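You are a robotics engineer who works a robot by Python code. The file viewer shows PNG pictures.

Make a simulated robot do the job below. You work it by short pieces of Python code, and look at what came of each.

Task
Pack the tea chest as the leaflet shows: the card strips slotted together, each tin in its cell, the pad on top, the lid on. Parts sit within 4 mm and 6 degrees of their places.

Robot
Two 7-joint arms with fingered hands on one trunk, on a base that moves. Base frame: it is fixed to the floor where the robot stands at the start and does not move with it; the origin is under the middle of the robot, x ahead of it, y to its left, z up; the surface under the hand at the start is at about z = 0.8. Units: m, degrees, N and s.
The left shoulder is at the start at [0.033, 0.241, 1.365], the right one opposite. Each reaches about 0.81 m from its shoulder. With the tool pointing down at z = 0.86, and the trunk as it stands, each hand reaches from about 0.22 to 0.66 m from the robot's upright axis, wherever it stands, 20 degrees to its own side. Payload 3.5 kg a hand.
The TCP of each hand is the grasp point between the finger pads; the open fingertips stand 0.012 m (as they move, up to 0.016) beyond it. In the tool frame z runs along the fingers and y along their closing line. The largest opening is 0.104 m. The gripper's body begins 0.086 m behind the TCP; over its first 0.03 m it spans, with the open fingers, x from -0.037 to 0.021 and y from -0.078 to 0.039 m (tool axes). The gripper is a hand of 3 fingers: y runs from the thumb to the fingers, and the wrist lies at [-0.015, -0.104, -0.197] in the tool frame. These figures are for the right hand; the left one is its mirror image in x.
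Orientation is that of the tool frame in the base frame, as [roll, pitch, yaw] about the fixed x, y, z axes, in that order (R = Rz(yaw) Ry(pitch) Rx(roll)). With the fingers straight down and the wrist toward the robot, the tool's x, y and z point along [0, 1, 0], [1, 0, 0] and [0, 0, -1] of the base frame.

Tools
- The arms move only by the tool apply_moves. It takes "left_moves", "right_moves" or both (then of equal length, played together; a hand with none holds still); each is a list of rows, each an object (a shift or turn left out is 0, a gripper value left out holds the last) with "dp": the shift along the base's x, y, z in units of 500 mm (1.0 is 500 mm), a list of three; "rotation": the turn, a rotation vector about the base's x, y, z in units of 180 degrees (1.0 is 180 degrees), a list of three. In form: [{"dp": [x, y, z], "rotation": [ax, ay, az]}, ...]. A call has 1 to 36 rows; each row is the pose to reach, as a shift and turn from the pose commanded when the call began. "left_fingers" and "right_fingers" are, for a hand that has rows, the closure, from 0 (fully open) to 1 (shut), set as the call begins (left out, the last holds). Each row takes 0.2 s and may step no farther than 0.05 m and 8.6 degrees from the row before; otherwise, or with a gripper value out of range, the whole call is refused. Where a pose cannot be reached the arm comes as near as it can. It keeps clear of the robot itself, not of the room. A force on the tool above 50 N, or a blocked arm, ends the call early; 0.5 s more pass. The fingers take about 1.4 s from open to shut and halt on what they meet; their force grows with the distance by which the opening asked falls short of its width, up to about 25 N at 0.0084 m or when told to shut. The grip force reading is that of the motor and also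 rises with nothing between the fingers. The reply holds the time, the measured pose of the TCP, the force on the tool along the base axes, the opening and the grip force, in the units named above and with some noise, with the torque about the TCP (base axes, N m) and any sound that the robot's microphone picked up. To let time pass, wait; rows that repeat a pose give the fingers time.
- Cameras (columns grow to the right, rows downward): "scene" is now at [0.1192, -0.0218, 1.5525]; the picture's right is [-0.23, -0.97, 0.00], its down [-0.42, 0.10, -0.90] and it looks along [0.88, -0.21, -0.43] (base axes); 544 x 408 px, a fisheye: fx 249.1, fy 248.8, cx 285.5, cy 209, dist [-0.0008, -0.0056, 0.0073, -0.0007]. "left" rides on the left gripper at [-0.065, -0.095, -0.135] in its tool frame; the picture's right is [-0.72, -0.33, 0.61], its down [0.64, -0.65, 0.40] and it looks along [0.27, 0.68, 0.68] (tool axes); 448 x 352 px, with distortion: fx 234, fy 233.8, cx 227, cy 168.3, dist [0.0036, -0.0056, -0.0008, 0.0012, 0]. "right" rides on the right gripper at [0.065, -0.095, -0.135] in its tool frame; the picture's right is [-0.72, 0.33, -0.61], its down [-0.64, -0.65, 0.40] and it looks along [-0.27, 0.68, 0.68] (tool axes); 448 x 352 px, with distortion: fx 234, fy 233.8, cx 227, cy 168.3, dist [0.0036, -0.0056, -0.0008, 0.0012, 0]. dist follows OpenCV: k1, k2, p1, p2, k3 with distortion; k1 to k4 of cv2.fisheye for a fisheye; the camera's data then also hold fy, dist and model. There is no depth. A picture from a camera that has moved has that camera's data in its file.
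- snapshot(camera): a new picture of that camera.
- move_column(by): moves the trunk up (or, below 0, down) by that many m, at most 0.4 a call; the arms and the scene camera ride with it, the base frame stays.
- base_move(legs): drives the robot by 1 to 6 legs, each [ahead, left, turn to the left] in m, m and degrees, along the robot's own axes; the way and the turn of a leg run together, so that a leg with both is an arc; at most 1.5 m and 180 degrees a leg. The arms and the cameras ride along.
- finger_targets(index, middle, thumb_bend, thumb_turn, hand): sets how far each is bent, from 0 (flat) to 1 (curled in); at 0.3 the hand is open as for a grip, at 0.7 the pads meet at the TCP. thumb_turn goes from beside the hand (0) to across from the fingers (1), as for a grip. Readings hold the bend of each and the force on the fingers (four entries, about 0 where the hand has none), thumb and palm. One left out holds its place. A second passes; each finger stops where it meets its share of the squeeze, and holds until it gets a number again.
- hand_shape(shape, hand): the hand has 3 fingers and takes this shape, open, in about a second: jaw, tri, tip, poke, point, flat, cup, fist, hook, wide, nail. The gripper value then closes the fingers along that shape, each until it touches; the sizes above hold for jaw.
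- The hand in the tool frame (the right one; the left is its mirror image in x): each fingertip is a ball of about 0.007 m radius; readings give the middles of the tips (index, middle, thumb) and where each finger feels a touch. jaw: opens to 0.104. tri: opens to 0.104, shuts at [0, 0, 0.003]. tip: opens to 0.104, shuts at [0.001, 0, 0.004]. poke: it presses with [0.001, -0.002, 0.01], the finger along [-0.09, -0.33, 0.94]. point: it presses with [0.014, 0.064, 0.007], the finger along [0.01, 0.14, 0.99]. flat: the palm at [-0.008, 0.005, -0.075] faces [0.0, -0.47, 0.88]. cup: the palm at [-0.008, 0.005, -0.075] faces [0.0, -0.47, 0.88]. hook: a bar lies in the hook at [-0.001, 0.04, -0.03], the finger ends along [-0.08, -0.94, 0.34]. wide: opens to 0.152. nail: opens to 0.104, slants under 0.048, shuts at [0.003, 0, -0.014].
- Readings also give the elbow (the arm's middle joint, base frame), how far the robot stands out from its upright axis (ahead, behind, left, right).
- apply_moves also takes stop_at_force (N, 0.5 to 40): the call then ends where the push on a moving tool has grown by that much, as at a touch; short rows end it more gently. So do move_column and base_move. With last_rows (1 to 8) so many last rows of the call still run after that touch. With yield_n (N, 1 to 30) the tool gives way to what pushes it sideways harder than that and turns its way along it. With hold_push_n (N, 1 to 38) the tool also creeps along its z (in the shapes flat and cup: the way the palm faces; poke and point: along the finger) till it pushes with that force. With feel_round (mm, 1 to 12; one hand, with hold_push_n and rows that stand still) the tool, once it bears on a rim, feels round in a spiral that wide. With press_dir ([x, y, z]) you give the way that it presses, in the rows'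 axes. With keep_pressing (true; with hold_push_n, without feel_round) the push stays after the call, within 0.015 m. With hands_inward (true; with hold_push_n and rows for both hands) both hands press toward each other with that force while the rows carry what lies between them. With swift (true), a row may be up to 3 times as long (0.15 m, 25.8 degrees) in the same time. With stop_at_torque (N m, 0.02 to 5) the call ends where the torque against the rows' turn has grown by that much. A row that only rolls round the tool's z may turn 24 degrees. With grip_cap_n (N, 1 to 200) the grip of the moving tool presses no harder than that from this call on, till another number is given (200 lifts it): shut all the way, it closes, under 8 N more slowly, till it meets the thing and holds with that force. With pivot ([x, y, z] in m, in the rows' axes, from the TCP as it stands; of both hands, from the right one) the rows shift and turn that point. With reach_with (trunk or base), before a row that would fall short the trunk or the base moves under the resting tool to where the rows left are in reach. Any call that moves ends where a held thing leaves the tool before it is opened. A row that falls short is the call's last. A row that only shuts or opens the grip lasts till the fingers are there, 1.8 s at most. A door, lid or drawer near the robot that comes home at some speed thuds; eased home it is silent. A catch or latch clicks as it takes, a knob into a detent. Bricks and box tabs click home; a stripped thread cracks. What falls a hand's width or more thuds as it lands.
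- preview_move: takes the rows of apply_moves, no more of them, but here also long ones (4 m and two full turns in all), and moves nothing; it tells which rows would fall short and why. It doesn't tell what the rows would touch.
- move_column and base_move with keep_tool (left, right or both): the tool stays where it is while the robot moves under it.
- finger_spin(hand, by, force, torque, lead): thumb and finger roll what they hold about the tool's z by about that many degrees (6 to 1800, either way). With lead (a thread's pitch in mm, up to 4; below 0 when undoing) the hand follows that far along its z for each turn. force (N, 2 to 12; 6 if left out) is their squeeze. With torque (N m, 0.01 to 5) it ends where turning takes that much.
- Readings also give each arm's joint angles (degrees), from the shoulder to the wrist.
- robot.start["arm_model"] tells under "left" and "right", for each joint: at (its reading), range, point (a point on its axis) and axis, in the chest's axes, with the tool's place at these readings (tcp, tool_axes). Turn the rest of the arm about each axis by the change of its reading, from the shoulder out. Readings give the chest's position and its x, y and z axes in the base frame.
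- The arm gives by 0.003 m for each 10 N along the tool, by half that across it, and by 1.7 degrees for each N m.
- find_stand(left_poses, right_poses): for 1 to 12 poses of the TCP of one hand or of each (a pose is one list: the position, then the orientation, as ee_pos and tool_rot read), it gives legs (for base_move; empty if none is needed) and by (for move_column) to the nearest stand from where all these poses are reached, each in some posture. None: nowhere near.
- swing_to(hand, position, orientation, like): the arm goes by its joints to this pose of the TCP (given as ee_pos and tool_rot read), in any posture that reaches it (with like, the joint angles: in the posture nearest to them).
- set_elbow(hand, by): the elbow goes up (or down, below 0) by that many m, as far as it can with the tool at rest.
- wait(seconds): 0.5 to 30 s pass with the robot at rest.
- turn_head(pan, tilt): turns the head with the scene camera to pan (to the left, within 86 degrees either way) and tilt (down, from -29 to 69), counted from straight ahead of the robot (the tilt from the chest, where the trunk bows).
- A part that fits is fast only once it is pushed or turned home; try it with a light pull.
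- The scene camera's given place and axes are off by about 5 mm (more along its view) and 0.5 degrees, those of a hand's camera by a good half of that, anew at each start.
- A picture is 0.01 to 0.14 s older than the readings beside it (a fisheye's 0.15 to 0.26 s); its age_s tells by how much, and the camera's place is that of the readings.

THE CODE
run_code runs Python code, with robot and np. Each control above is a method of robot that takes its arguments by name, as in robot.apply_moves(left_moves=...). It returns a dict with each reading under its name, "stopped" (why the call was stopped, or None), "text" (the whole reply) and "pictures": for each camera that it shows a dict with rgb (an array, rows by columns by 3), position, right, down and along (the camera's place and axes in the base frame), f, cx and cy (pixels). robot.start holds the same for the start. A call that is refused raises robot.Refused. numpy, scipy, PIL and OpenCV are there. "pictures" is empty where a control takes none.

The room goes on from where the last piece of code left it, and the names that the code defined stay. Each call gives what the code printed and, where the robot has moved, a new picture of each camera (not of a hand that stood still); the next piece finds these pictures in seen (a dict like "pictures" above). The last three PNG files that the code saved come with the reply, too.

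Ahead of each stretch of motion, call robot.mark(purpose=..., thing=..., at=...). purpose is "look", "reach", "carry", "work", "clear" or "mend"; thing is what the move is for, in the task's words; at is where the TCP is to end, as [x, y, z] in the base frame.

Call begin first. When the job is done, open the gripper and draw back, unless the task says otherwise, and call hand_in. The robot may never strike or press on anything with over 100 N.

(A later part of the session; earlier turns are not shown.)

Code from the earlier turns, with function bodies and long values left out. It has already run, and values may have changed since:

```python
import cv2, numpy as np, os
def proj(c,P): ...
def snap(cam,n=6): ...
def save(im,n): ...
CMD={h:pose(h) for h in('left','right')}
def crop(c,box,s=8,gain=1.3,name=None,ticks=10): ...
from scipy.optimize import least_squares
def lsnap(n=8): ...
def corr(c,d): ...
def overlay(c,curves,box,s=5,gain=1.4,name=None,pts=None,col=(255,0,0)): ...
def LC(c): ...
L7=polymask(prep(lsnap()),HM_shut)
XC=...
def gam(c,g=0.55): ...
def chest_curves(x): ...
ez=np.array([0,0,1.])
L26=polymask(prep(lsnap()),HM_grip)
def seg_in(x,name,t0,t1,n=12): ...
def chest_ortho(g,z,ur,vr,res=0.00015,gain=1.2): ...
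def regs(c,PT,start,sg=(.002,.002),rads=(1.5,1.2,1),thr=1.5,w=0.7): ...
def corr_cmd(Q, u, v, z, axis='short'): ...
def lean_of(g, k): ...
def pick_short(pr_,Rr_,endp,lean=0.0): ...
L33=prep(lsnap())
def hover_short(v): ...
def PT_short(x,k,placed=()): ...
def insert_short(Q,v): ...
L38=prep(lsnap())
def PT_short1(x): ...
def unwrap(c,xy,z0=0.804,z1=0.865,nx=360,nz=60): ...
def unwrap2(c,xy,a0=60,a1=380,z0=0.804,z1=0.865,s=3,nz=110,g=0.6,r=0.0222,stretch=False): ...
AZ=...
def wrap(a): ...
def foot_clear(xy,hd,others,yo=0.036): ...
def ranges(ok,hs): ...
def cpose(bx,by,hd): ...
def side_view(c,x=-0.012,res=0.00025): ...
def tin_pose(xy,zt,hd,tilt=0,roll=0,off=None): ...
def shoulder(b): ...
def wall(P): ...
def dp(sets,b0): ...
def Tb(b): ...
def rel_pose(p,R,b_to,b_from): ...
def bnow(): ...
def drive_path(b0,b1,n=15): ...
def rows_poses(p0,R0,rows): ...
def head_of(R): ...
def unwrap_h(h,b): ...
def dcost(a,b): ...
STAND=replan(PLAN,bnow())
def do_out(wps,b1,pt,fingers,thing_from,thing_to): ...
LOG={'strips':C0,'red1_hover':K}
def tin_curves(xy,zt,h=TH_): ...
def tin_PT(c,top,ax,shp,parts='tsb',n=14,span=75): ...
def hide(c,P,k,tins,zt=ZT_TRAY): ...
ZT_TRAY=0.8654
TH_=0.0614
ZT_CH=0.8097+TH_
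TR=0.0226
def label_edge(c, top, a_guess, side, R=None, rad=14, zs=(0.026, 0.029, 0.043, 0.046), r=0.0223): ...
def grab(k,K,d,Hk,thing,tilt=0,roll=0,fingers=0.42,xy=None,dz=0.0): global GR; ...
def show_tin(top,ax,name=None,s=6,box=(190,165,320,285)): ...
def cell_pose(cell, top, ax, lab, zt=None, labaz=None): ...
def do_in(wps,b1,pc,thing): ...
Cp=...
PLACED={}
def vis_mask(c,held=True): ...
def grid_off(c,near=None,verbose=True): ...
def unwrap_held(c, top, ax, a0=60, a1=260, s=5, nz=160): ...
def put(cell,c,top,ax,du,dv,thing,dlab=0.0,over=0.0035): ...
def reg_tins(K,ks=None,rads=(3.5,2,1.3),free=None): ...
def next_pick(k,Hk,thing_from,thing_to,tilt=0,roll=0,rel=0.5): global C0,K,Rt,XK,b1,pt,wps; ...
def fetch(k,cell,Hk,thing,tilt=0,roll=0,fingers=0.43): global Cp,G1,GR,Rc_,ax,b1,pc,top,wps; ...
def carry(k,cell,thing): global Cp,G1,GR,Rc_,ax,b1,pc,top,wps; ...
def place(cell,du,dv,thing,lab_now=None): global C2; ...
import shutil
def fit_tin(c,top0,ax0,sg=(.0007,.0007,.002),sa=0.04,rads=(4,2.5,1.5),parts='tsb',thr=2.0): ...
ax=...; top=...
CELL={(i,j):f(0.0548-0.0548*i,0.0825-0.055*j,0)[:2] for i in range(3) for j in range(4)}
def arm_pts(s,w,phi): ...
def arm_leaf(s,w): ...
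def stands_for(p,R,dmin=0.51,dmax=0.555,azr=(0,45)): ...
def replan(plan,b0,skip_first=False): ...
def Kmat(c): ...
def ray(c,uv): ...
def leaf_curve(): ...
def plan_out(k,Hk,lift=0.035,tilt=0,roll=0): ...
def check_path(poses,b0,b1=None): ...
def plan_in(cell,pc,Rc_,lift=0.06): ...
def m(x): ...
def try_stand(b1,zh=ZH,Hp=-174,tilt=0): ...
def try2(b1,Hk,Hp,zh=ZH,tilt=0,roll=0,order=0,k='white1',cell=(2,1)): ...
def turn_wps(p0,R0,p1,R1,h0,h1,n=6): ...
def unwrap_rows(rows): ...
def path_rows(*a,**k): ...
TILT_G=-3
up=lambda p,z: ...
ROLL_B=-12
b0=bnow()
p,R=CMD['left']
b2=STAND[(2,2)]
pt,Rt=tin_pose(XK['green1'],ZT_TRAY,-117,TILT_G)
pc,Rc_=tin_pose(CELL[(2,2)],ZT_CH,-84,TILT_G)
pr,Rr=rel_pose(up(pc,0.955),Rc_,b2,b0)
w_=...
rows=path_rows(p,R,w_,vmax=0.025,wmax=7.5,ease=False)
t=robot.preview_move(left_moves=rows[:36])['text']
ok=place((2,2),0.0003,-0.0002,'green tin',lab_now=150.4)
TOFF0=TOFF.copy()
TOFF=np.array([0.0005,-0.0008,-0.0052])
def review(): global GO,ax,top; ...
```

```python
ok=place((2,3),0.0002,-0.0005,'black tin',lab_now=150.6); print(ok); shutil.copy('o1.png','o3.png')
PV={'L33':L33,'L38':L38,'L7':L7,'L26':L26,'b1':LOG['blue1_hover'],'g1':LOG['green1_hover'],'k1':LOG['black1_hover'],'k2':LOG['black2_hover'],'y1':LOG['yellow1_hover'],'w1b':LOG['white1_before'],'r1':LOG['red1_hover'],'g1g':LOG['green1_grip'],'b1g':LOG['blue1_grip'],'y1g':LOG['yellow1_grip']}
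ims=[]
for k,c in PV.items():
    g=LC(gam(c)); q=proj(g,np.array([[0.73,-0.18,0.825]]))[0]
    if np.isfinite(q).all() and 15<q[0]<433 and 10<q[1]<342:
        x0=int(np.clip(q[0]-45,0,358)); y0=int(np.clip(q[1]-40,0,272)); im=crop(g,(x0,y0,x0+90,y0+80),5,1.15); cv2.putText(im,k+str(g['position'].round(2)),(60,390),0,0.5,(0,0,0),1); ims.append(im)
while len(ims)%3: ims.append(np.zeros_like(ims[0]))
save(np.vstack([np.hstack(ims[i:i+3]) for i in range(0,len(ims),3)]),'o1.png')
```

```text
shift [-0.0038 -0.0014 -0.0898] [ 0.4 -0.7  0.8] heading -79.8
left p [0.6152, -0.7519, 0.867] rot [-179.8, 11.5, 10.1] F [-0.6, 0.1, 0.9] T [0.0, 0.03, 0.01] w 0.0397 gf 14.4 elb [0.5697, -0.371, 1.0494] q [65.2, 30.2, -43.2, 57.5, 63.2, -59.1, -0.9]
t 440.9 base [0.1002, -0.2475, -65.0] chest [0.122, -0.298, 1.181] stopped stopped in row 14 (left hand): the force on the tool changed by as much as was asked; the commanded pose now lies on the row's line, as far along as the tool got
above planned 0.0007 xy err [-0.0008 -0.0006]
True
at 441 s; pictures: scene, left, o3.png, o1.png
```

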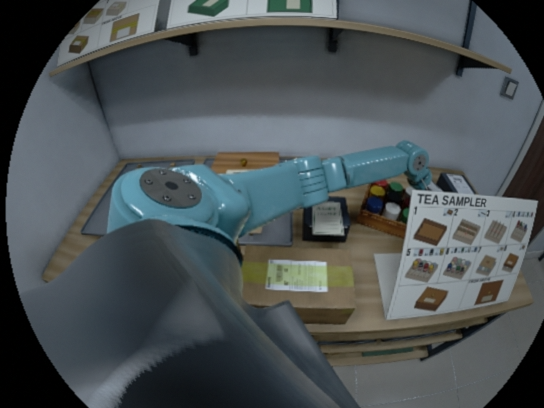

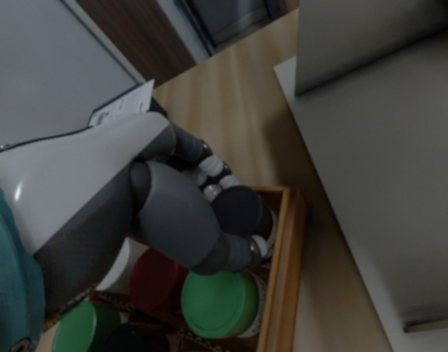

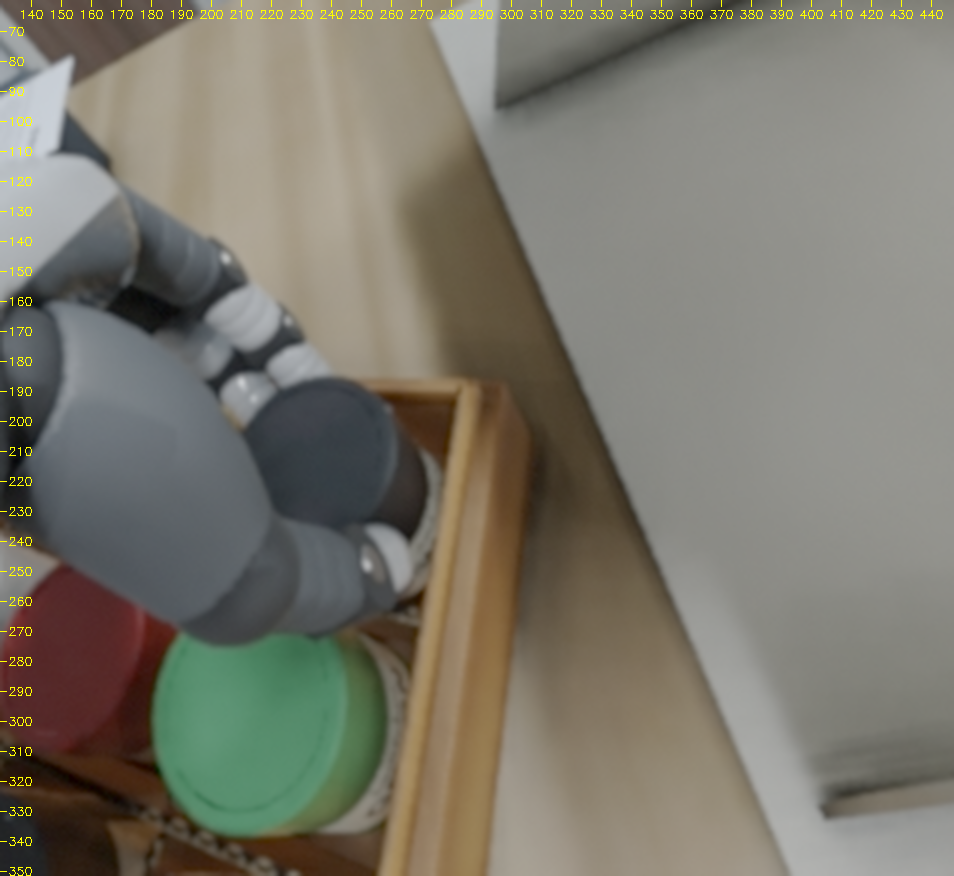

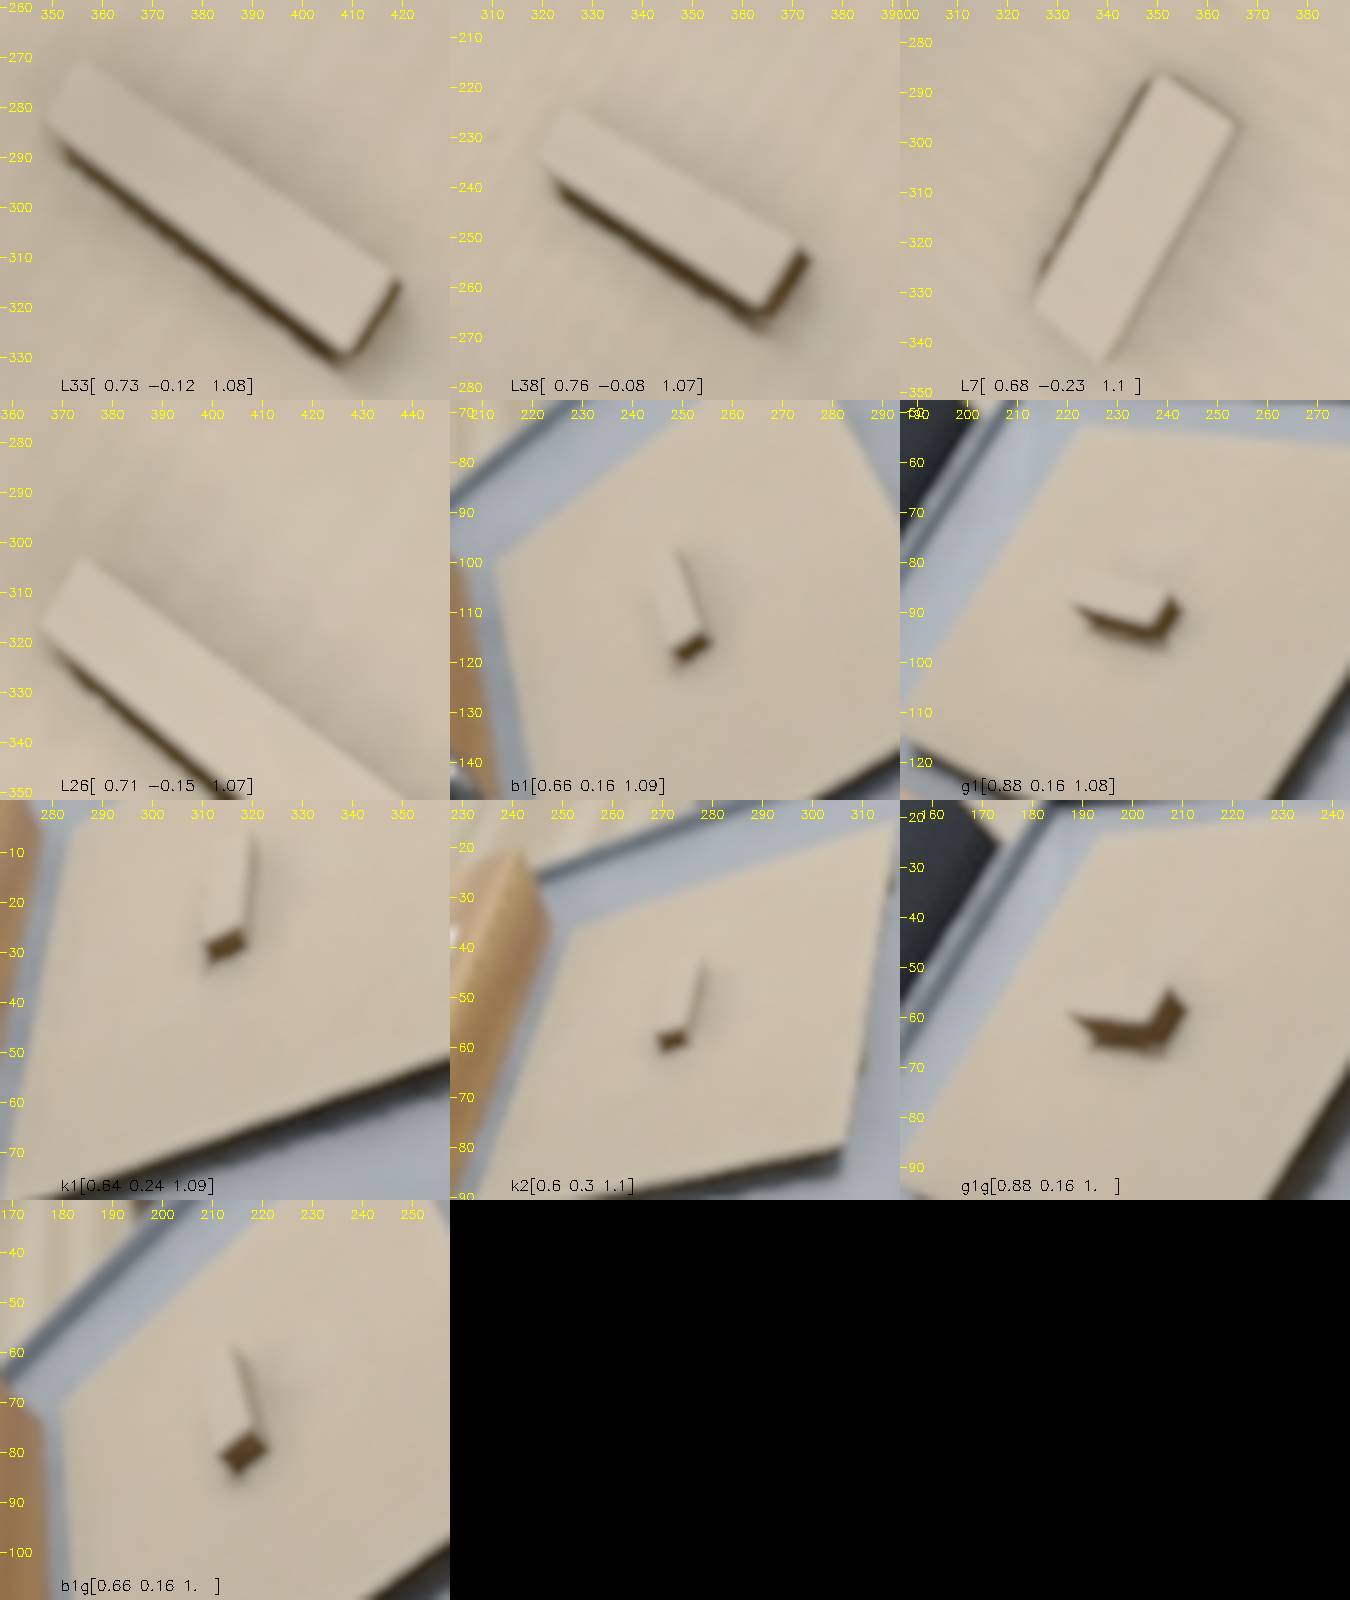

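```python
C={k:LC(c) for k,c in PV.items()}
def tri2(obs):
    A=np.zeros((3,3)); b=np.zeros(3)
    for k,uv in obs:
        d=ray(C[k],uv)[0]; M=np.eye(3)-np.outer(d,d); A+=M; b+=M@C[k]['position']
    X=np.linalg.solve(A,b); return X,[np.linalg.norm(proj(C[k],X[None])[0]-uv).round(1) for k,uv in obs]
print('BL top',tri2([('L33',(409,329)),('L38',(363.5,264)),('g1',(237,93)),('g1g',(203,61))]))
print('FL top',tri2([('L33',(418.5,313.5)),('L38',(371.5,252)),('g1',(240.5,87)),('g1g',(207.5,54.5)),('b1g',(218,76))]))
print('BR top',tri2([('L33',(348,281.5)),('L38',(318,233)),('g1',(221,88.5)),('g1g',(187,59))]))
print('FL bot',tri2([('L38',(374,255)),('g1',(243,90.5)),('g1g',(211,58.5)),('b1g',(221.5,80))]))
print('pad BR',tri2([('L33',(257.5,287)),('L38',(244.5,248.5)),('b1',(212.5,100)),('g1',(185,114.5))]))
print('pad BL',tri2([('g1',(248,145)),('y1',(351.5,129.5)),('k1',(270.5,81.5)),('k2',(232,95))]))
print('pad FL',tri2([('b1',(311,127)),('k2',(306,79.5))]))
```

```text
BL top (array([ 0.7395, -0.1587,  0.8278]), [np.float64(0.8), np.float64(0.5), np.float64(0.4), np.float64(0.4)])
FL top (array([ 0.7265, -0.1585,  0.8264]), [np.float64(0.6), np.float64(0.8), np.float64(0.4), np.float64(0.5), np.float64(0.7)])
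BR top (array([ 0.7346, -0.2092,  0.8271]), [np.float64(0.4), np.float64(0.4), np.float64(0.6), np.float64(0.5)])
FL bot (array([ 0.7271, -0.1583,  0.8179]), [np.float64(0.7), np.float64(0.4), np.float64(0.6), np.float64(0.7)])
pad BR (array([ 0.8004, -0.2954,  0.8154]), [np.float64(0.4), np.float64(0.0), np.float64(0.9), np.float64(0.7)])
pad BL (array([ 0.8162, -0.0848,  0.8146]), [np.float64(0.8), np.float64(1.4), np.float64(0.5), np.float64(0.2)])
pad FL (array([ 0.6634, -0.0748,  0.813 ]), [np.float64(0.2), np.float64(0.2)])
at 441 s; pictures: none, as the robot has not moved
```

```python
print(bnow(), CMD, TOFF, TOFF0)
```

```text
[  0.1002  -0.2475 -65.    ] {'left': (array([ 0.616 , -0.7513,  0.867 ]), Rotation.from_matrix(array([[ 0.965 ,  0.1753, -0.195 ],
                            [ 0.1722, -0.9845, -0.0329],
                            [-0.1978, -0.0018, -0.9802]]))), 'right': (array([-0.2552, -0.5058,  0.6088]), Rotation.from_matrix(array([[ 0.6401,  0.7572, -0.1303],
                            [ 0.7683, -0.6316,  0.1041],
                            [-0.0035, -0.1668, -0.986 ]])))} [ 0.0005 -0.0008 -0.0052] [ 0.0024 -0.0008 -0.0055]
at 441 s; pictures: none, as the robot has not moved
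```

```python
ks=['L7','y1','r1','k1','k2','b1','g1','w1b','L33']
ims=[]
for k in ks:
    im=crop(C[k],(0,0,448,352),s=1,gain=1.2,ticks=50); cv2.putText(im,k,(380,340),0,0.7,(0,255,0),2); ims.append(im)
save(np.vstack([np.hstack(ims[i*3:i*3+3]) for i in range(3)]),'a.png')
```

```text
at 441 s; pictures: a.png
```

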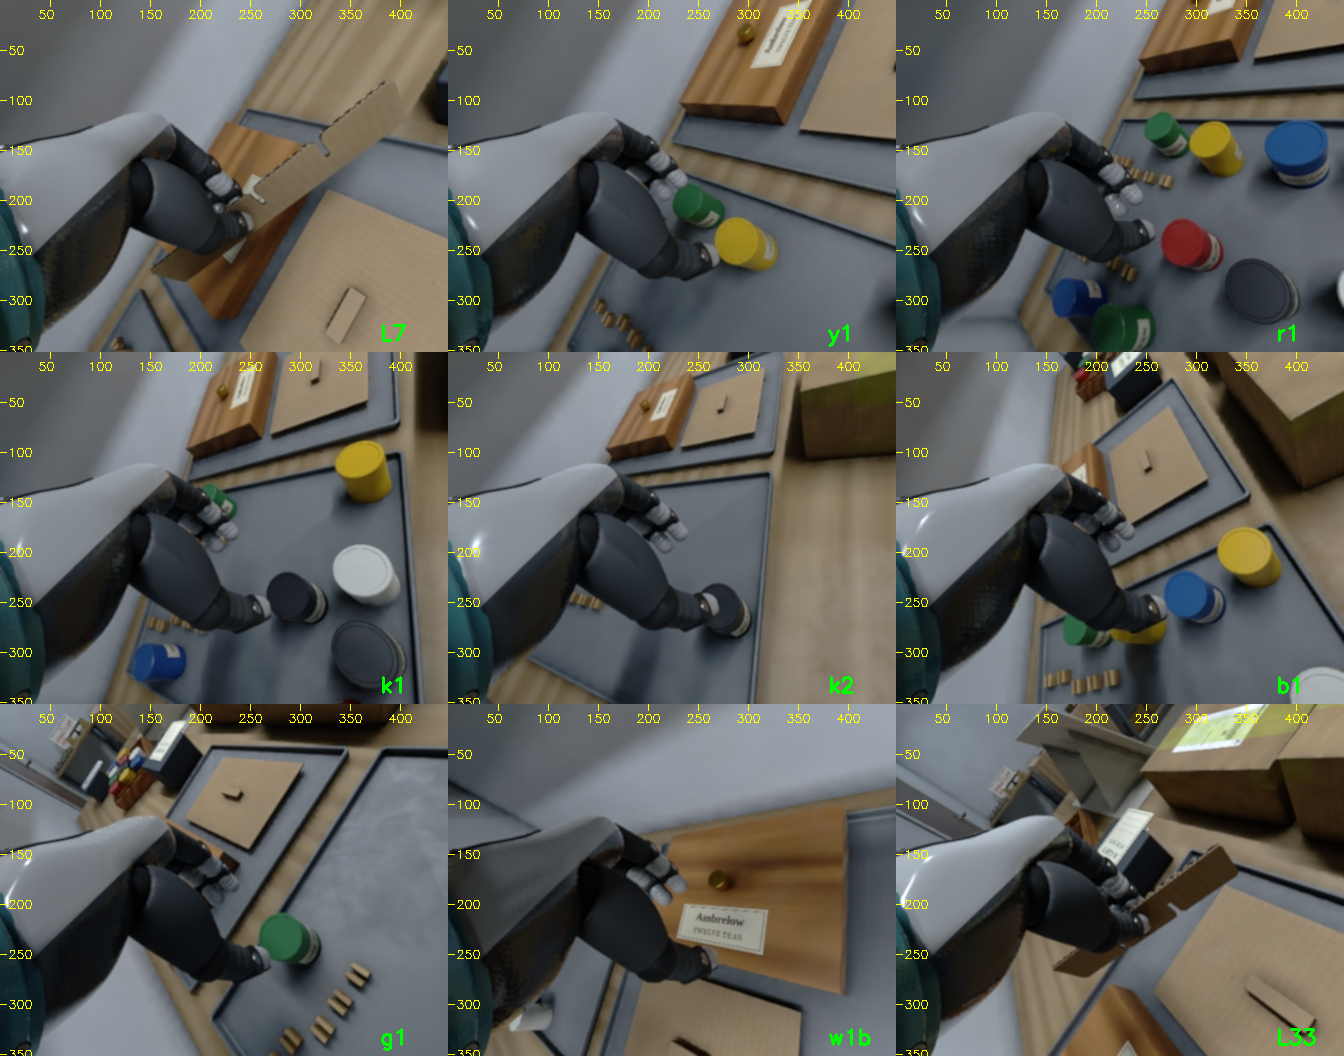

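```python
ims=[crop(C['L7'],(305,270,385,350),s=8,gain=1.2),crop(C['L33'],(340,260,430,340),s=8,gain=1.2)]
save(np.hstack(ims),'a.png')
ims=[crop(C['w1b'],(245,150,295,200),s=10,gain=1.6),crop(C['y1'],(272,8,322,58),s=10,gain=1.6),crop(C['k1'],(200,15,250,65),s=10,gain=1.6)]
save(np.hstack(ims),'b.png')
ims=[crop(C['k1'],(180,0,300,120),s=5,gain=1.6),crop(C['k2'],(145,5,265,125),s=5,gain=1.6)]
save(np.hstack(ims),'c.png')
```

```text
at 441 s; pictures: a.png, b.png, c.png
```

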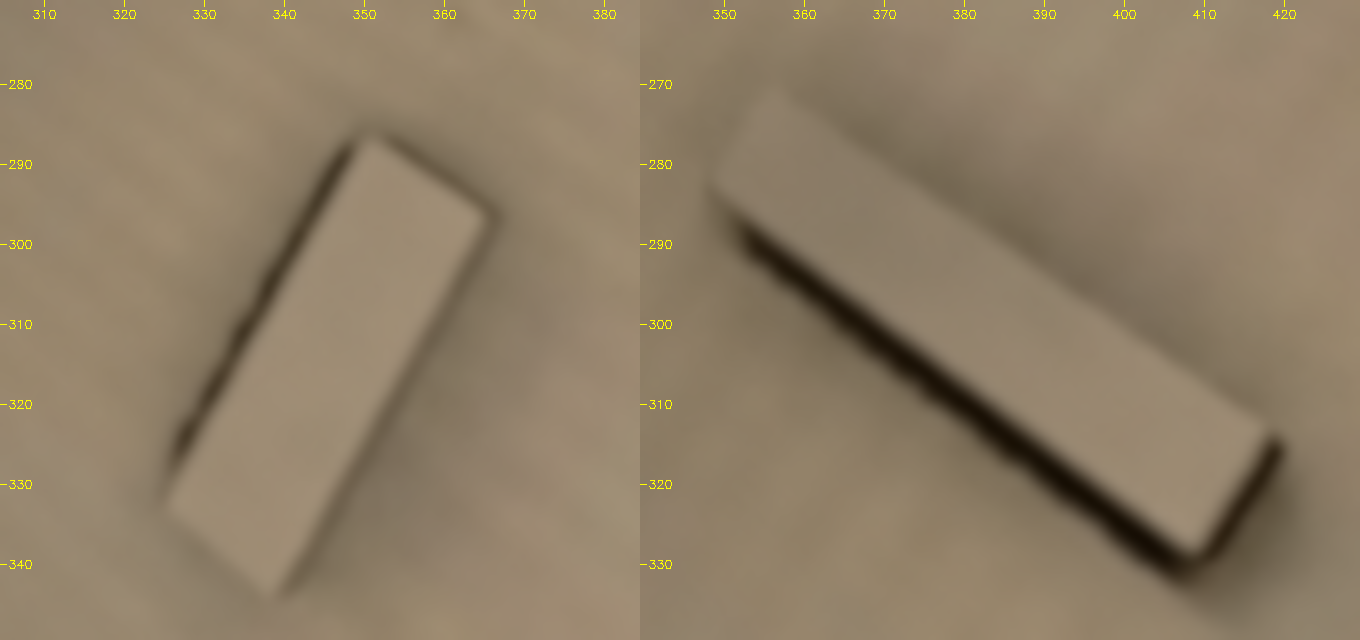

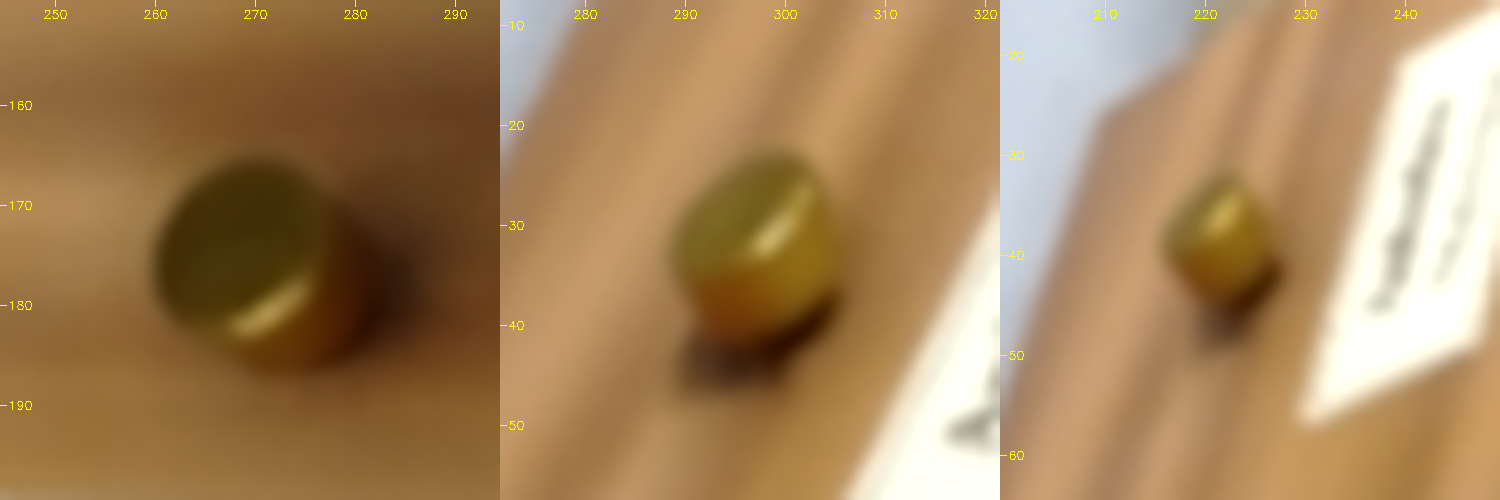

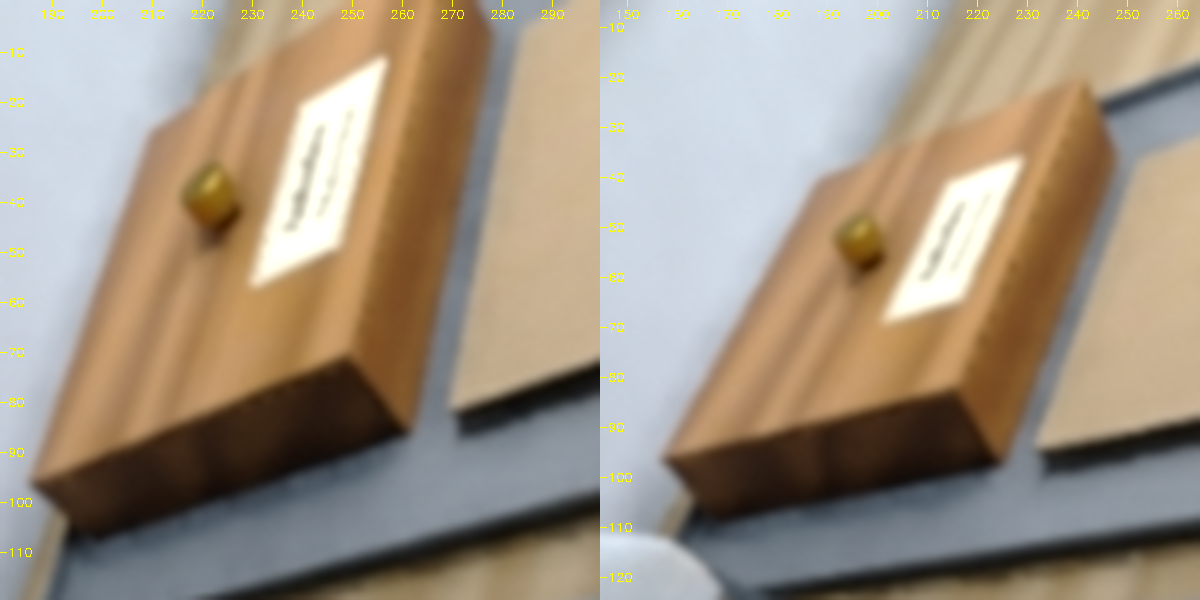

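```python
save(crop(C['w1b'],(170,80,420,352),s=4,gain=1.6),'a.png'); save(crop(C['y1'],(220,0,448,150),s=5,gain=1.5),'b.png'); save(crop(C['L7'],(140,100,448,352),s=4,gain=1.5),'c.png')
print(tri2([('k1',(186,96)),('k2',(157.5,96)),('y1',(232,103))]))
print(tri2([('k1',(221.5,36.5)),('k2',(196,51)),('y1',(295.5,29)),('w1b',(268.5,174))]))
```

```text
(array([ 1.0093, -0.1042,  0.8535]), [np.float64(0.4), np.float64(0.3), np.float64(1.0)])
(array([ 0.9201, -0.22  ,  0.8688]), [np.float64(1.0), np.float64(0.4), np.float64(0.9), np.float64(1.5)])
at 441 s; pictures: a.png, b.png, c.png
```

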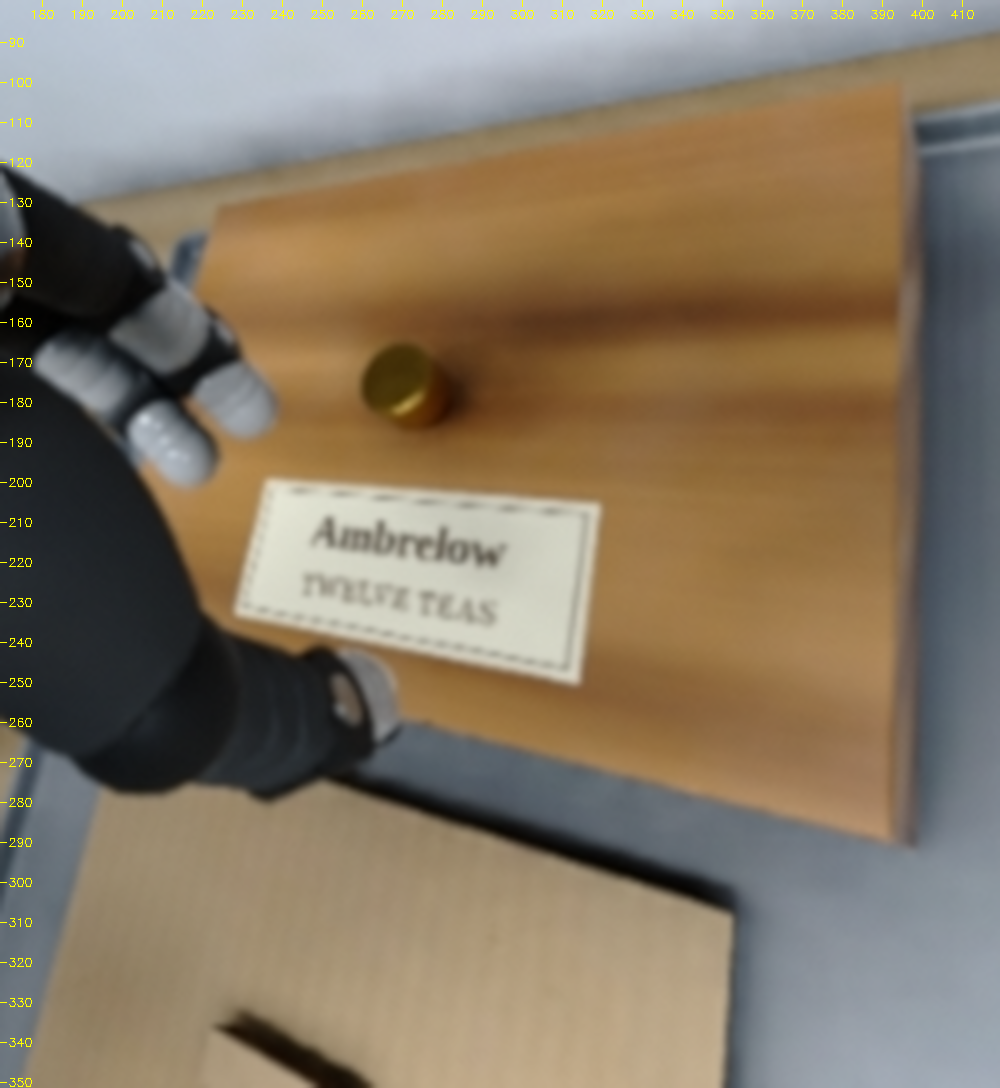

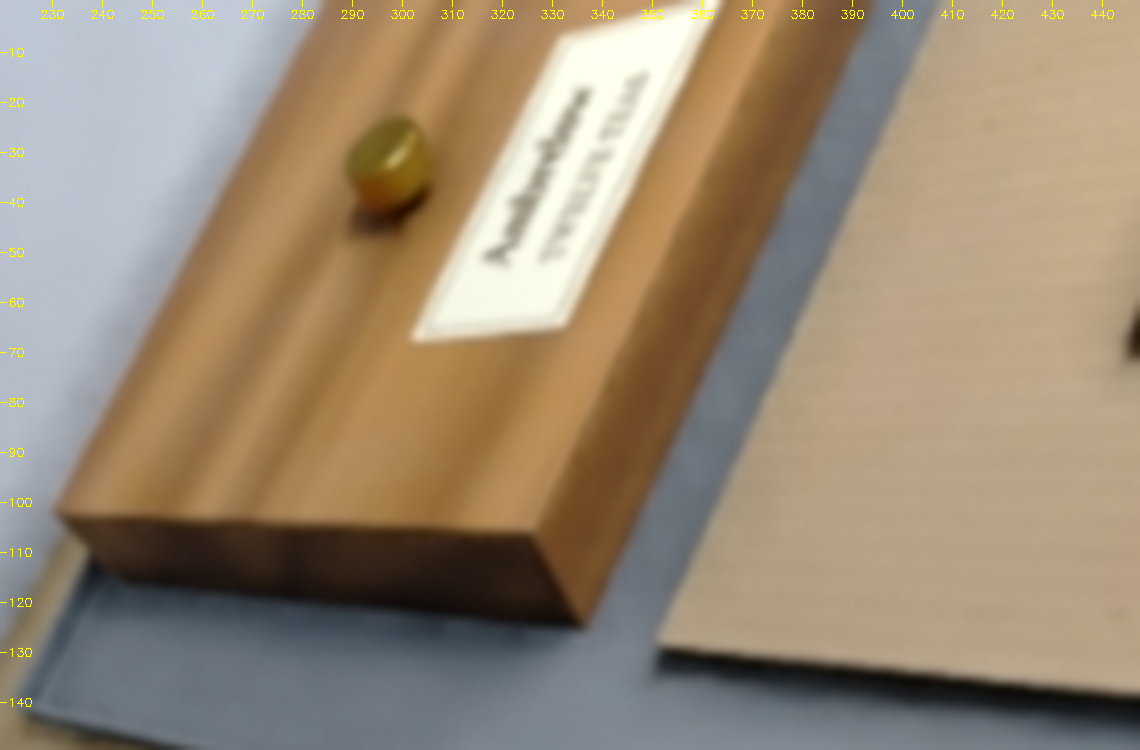

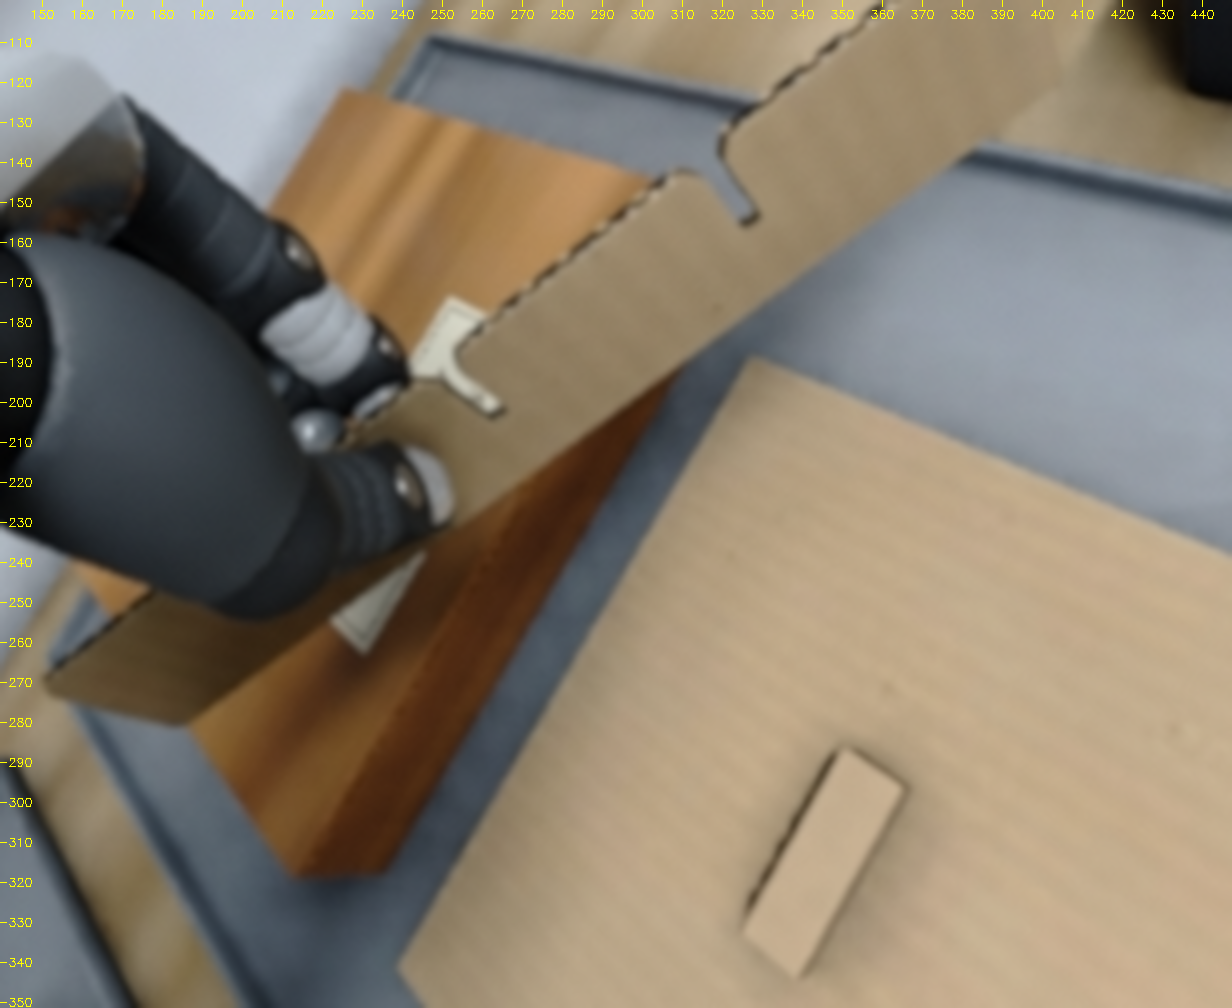

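```python
def frm(c):
    a=np.radians(c[2]); U=np.array([np.cos(a),np.sin(a),0]); V=np.array([-np.sin(a),np.cos(a),0]); o=np.array([c[0],c[1],0])
    return lambda u,v,z: o+u*U+v*V+z*ez
XP=dict(p=np.array([0.732,-0.185,-4.3]),pa=.0765,pb=.1055,pz=.815,tz=.805,ta=.007,tb=.0255,tabz=.827,to=np.zeros(2),l=np.array([0.92,-0.22,-4.5]),la=.09,lb=.118,lz=.853,kr=.009,kz=.869,lu=np.array([-.025,-.07]),lv=.045)
def PTS(x):
    f=frm(x['p']); g=frm(x['l']); o={}
    for n,(su,sv) in dict(BL=(1,1),FL=(-1,1),BR=(1,-1),FR=(-1,-1)).items():
        o['lt'+n]=g(su*x['la'],sv*x['lb'],x['lz']); o['lb'+n]=g(su*x['la'],sv*x['lb'],x['tz']); o['la'+n]=g(x['lu'][0 if su>0 else 1],sv*x['lv'],x['lz'])
        o['p'+n]=f(su*x['pa'],sv*x['pb'],x['pz']); o['t'+n]=f(x['to'][0]+su*x['ta'],x['to'][1]+sv*x['tb'],x['tabz'])
    o['k']=g(0,0,x['kz']); return o
OB=dict(k1=dict(ltBL=(186,96),ltFL=(249.5,71),ltBR=(210,26),lbFL=(262,86.5),lbBL=(198,107),laBL=(229.5,57),laBR=(239.5,20.5),laFR=(257,10.5),pBL=(269.5,81.5),k=(220.5,36)),
 k2=dict(ltBL=(157.5,96),ltFL=(215.5,82),ltBR=(187,41),ltFR=(241,20.5),lbFL=(224.5,98),lbFR=(247.5,35),laBL=(201,69),laFR=(229,35.5),pBL=(231.5,94),pBR=(252,37)),
 y1=dict(ltBL=(230.5,102.3),ltFL=(326.5,106.3),lbFL=(336.5,125),lbBL=(245,116),laBL=(302,67.8),laBR=(331.5,6.5),laFL=(332.5,65),pBL=(351,129),k=(295.5,29)),
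 w1b=dict(ltBL=(223.5,131),ltBR=(395,100.5),ltFR=(393,290),lbFR=(398.5,291),laBL=(236,199),laBR=(319.5,205),laFL=(228,233),laFR=(314.3,250.3),pBR=(353,307.5),k=(268.5,174),tBL=(222.5,336)),
 L7=dict(ltFL=(213,319),ltBR=(225,121),lbFL=(235.5,317.5),laBR=(251.5,173.5),laFL=(230.5,263),pBL=(238.5,341.5),pBR=(327,188.3),tBR=(350,286),tFR=(366,296),tFL=(339,344),tBL=(324.5,333)),
 L33=dict(tBR=(347.5,283),tFR=(356,270),tFL=(418.5,313.5),tBL=(408.5,329.5)))
x0=dict(XP); pri=dict(p=[.01,.01,3],pa=.005,pb=.005,pz=.005,tz=.005,ta=.003,tb=.003,tabz=.005,to=.001,l=[.01,.01,3],la=.01,lb=.01,lz=.01,kz=.01,lu=.02,lv=.02)
for k in C: x0['d'+k]=np.zeros(6); pri['d'+k]=[.0012]*3+[.003]*3
keys=list(pri); sizes=[np.size(x0[k]) for k in keys]; v0=np.concatenate([np.ravel(x0[k]) for k in keys]); sg=np.concatenate([np.broadcast_to(pri[k],(s,)) for k,s in zip(keys,sizes)])
def unp(v):
    x=dict(x0);i=0
    for k,s in zip(keys,sizes): x[k]=v[i:i+s] if np.ndim(x0[k]) else v[i]; i+=s
    return x
def rs(z):
    x=unp(v0+z*sg); P=PTS(x); o=[]
    for k,ob in OB.items(): o.append((proj(corr(C[k],x['d'+k]),[P[n] for n in ob])-np.array(list(ob.values()))).ravel()/0.5)
    return np.concatenate(o+[z])
s=least_squares(rs,np.zeros(len(v0)),loss='soft_l1'); X1=unp(v0+s.x*sg)
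print({k:np.round(X1[k],4) for k in XP}); print(np.abs(rs(s.x)[:-len(v0)]).round(1).max(), np.median(np.abs(rs(s.x)[:-len(v0)])))
for k in OB: print(k,(X1['d'+k]*1e3).round(1))
```

```text
{'p': array([ 0.7301, -0.1832, -4.3883]), 'pa': np.float64(0.0786), 'pb': np.float64(0.1053), 'pz': np.float64(0.8161), 'tz': np.float64(0.8055), 'ta': np.float64(0.007), 'tb': np.float64(0.0249), 'tabz': np.float64(0.827), 'to': array([-0.0001,  0.0001]), 'l': array([ 0.9199, -0.2197, -4.5929]), 'la': np.float64(0.0891), 'lb': np.float64(0.1174), 'lz': np.float64(0.8501), 'kr': np.float64(0.009), 'kz': np.float64(0.871), 'lu': array([-0.0263, -0.0718]), 'lv': np.float64(0.0552)}
2.6 0.4826195274109466
k1 [-0.   0.  -0.3  0.   0.3 -0.8]
k2 [ 0.1  0.2 -0.4  0.8  1.2  1.2]
y1 [-0.3 -1.3  0.3  0.1 -1.2  1.1]
w1b [-0.3  0.1  0.8 -1.7  1.1 -1.4]
L7 [ 0.2 -0.9  0.6  0.3  1.1  0.2]
L33 [ 0.9 -0.4 -0.   0.3  0.8 -0.9]
at 441 s; pictures: none, as the robot has not moved
```

```python
def rectc(f,a,b,z,o=(0,0)): return np.array([f(o[0]+su*a,o[1]+sv*b,z) for su,sv in[(1,1),(1,-1),(-1,-1),(-1,1),(1,1)]])
def circ(c,r,z):
    a=np.radians(np.arange(0,361,10)); return np.c_[c[0]+r*np.cos(a),c[1]+r*np.sin(a),np.full(len(a),z)]
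def pl_curves(x):
    f=frm(x['p']); g=frm(x['l'])
    return [rectc(f,x['pa'],x['pb'],x['pz']),rectc(f,x['pa'],x['pb'],x['tz']),rectc(f,x['ta'],x['tb'],x['tabz'],x['to']),rectc(f,x['ta'],x['tb'],x['pz'],x['to']),rectc(g,x['la'],x['lb'],x['lz']),rectc(g,x['la'],x['lb'],x['tz']),rectc(g,(x['lu'][0]-x['lu'][1])/2,x['lv'],x['lz'],(x['lu'].mean(),0)),circ(x['l'],x['kr'],x['kz']),circ(x['l'],x['kr'],x['lz'])]
def dens(cs,n=12):
    return [np.vstack([np.linspace(c[i],c[i+1],n) for i in range(len(c)-1)]) for c in cs]
def ov(c,cs,box,s,gain=1.5):
    im=crop(c,box,s,gain)
    for P in dens(cs):
        q=(proj(c,P)-np.array(box[:2])+0.5)*s; ok=np.isfinite(q).all(1)&(np.abs(q)<5000).all(1)
        for i in range(len(q)-1):
            if ok[i] and ok[i+1]: cv2.line(im,tuple((q[i]*16).astype(int)),tuple((q[i+1]*16).astype(int)),(255,0,0),1,cv2.LINE_AA,4)
    return im
cs=pl_curves(X1); cc=lambda k,X=None: corr(C[k],(X or X1)['d'+k])
save(np.hstack([ov(cc('w1b'),cs,(250,155,295,200),10),ov(cc('y1'),cs,(275,10,320,55),10),ov(cc('k1'),cs,(200,15,245,60),10)]),'a.png')
save(ov(cc('k1'),cs,(180,0,390,120),6),'b.png')
save(np.hstack([ov(cc('g1'),cs,(180,45,310,155),5),ov(cc('b1'),cs,(200,45,325,155),5)]),'c.png')
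```

```text
at 441 s; pictures: a.png, b.png, c.png
```

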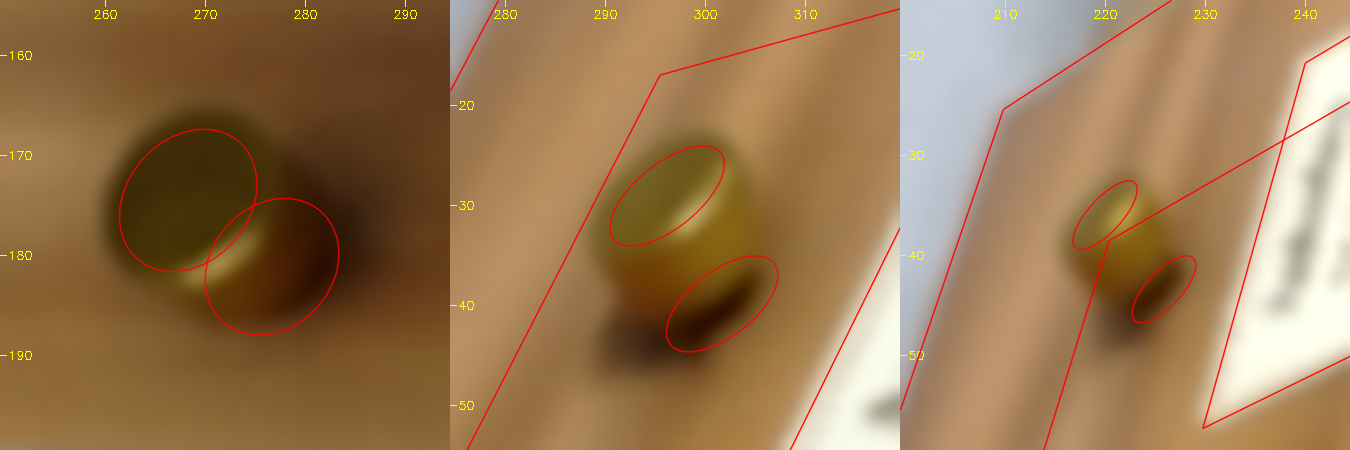

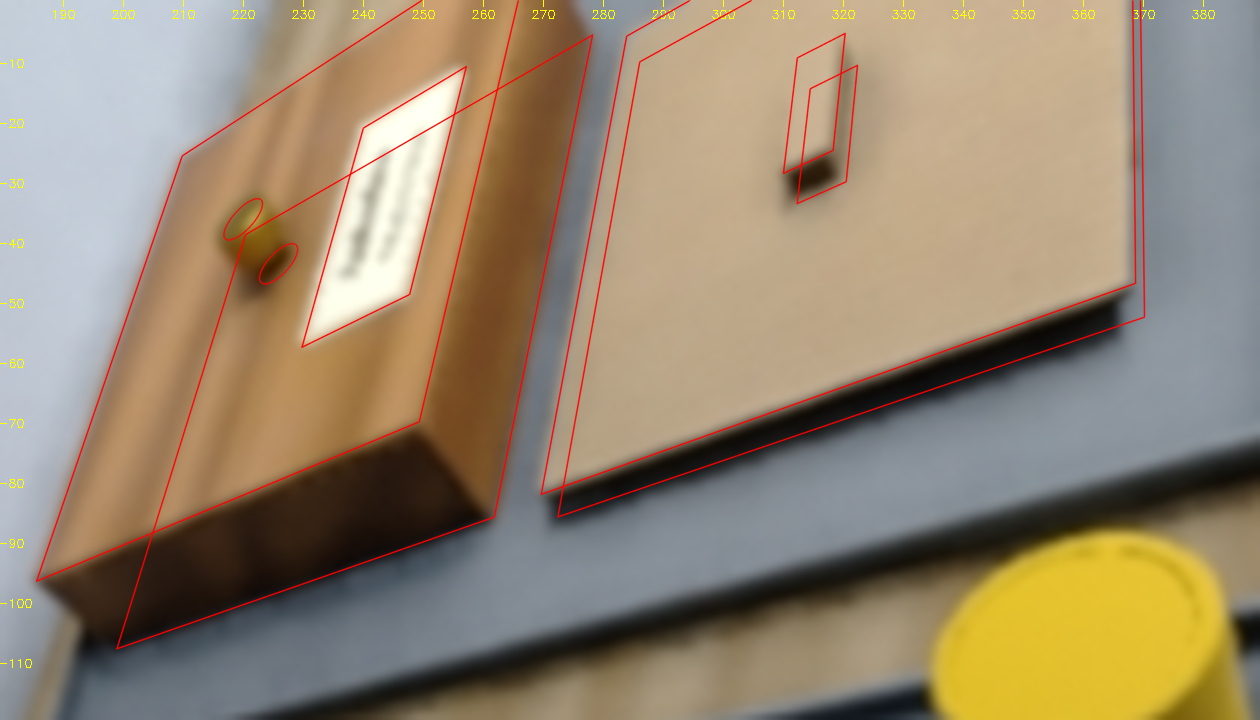

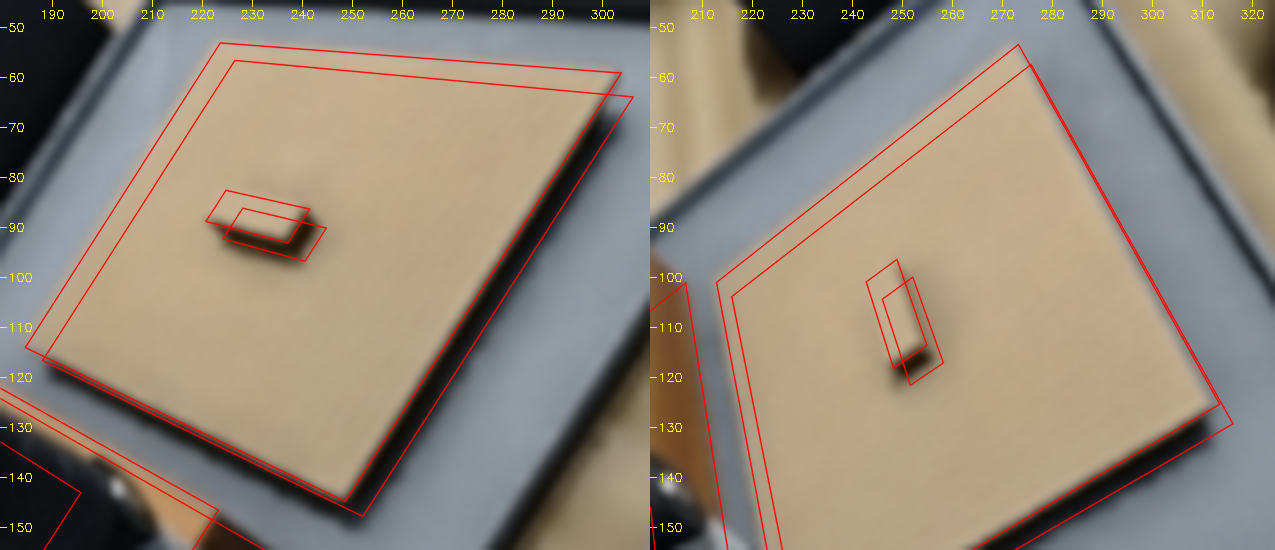

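```python
print(XC); print(TH_,TR,ZT_CH)
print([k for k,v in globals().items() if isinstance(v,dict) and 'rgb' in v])
S=snap('scene',8); save(crop(S,(0,0,544,408),2,1.3,ticks=50),'a.png')
Lc=lsnap(); save(crop(Lc,(0,0,448,352),3,1.4,ticks=50),'b.png')
c=LOG['black2_cell']; c=c if 'rgb' in c else c[0]
save(crop(c,(0,0,448,352),3,1.4,ticks=50),'c.png')
```

```text
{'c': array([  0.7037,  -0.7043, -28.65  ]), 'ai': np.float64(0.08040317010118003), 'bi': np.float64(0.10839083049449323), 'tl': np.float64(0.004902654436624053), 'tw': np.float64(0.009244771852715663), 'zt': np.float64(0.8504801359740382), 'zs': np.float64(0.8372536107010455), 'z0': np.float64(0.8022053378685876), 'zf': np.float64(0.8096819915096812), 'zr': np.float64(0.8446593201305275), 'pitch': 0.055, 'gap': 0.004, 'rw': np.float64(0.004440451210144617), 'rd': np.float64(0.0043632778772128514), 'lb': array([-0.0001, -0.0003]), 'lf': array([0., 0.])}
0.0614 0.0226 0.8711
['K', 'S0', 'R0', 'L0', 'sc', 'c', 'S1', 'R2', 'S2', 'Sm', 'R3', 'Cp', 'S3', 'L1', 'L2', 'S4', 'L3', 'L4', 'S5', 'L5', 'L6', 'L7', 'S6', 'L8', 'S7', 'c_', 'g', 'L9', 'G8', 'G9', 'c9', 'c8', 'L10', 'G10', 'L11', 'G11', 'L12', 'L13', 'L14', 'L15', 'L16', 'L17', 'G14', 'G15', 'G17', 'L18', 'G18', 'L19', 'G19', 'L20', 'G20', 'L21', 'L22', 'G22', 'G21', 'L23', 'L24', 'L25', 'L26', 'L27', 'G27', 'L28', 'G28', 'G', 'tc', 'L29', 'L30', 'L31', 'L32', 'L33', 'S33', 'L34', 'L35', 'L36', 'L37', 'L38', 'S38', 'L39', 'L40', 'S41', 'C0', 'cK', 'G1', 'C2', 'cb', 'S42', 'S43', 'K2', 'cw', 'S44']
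at 441 s; pictures: a.png, b.png, c.png
```

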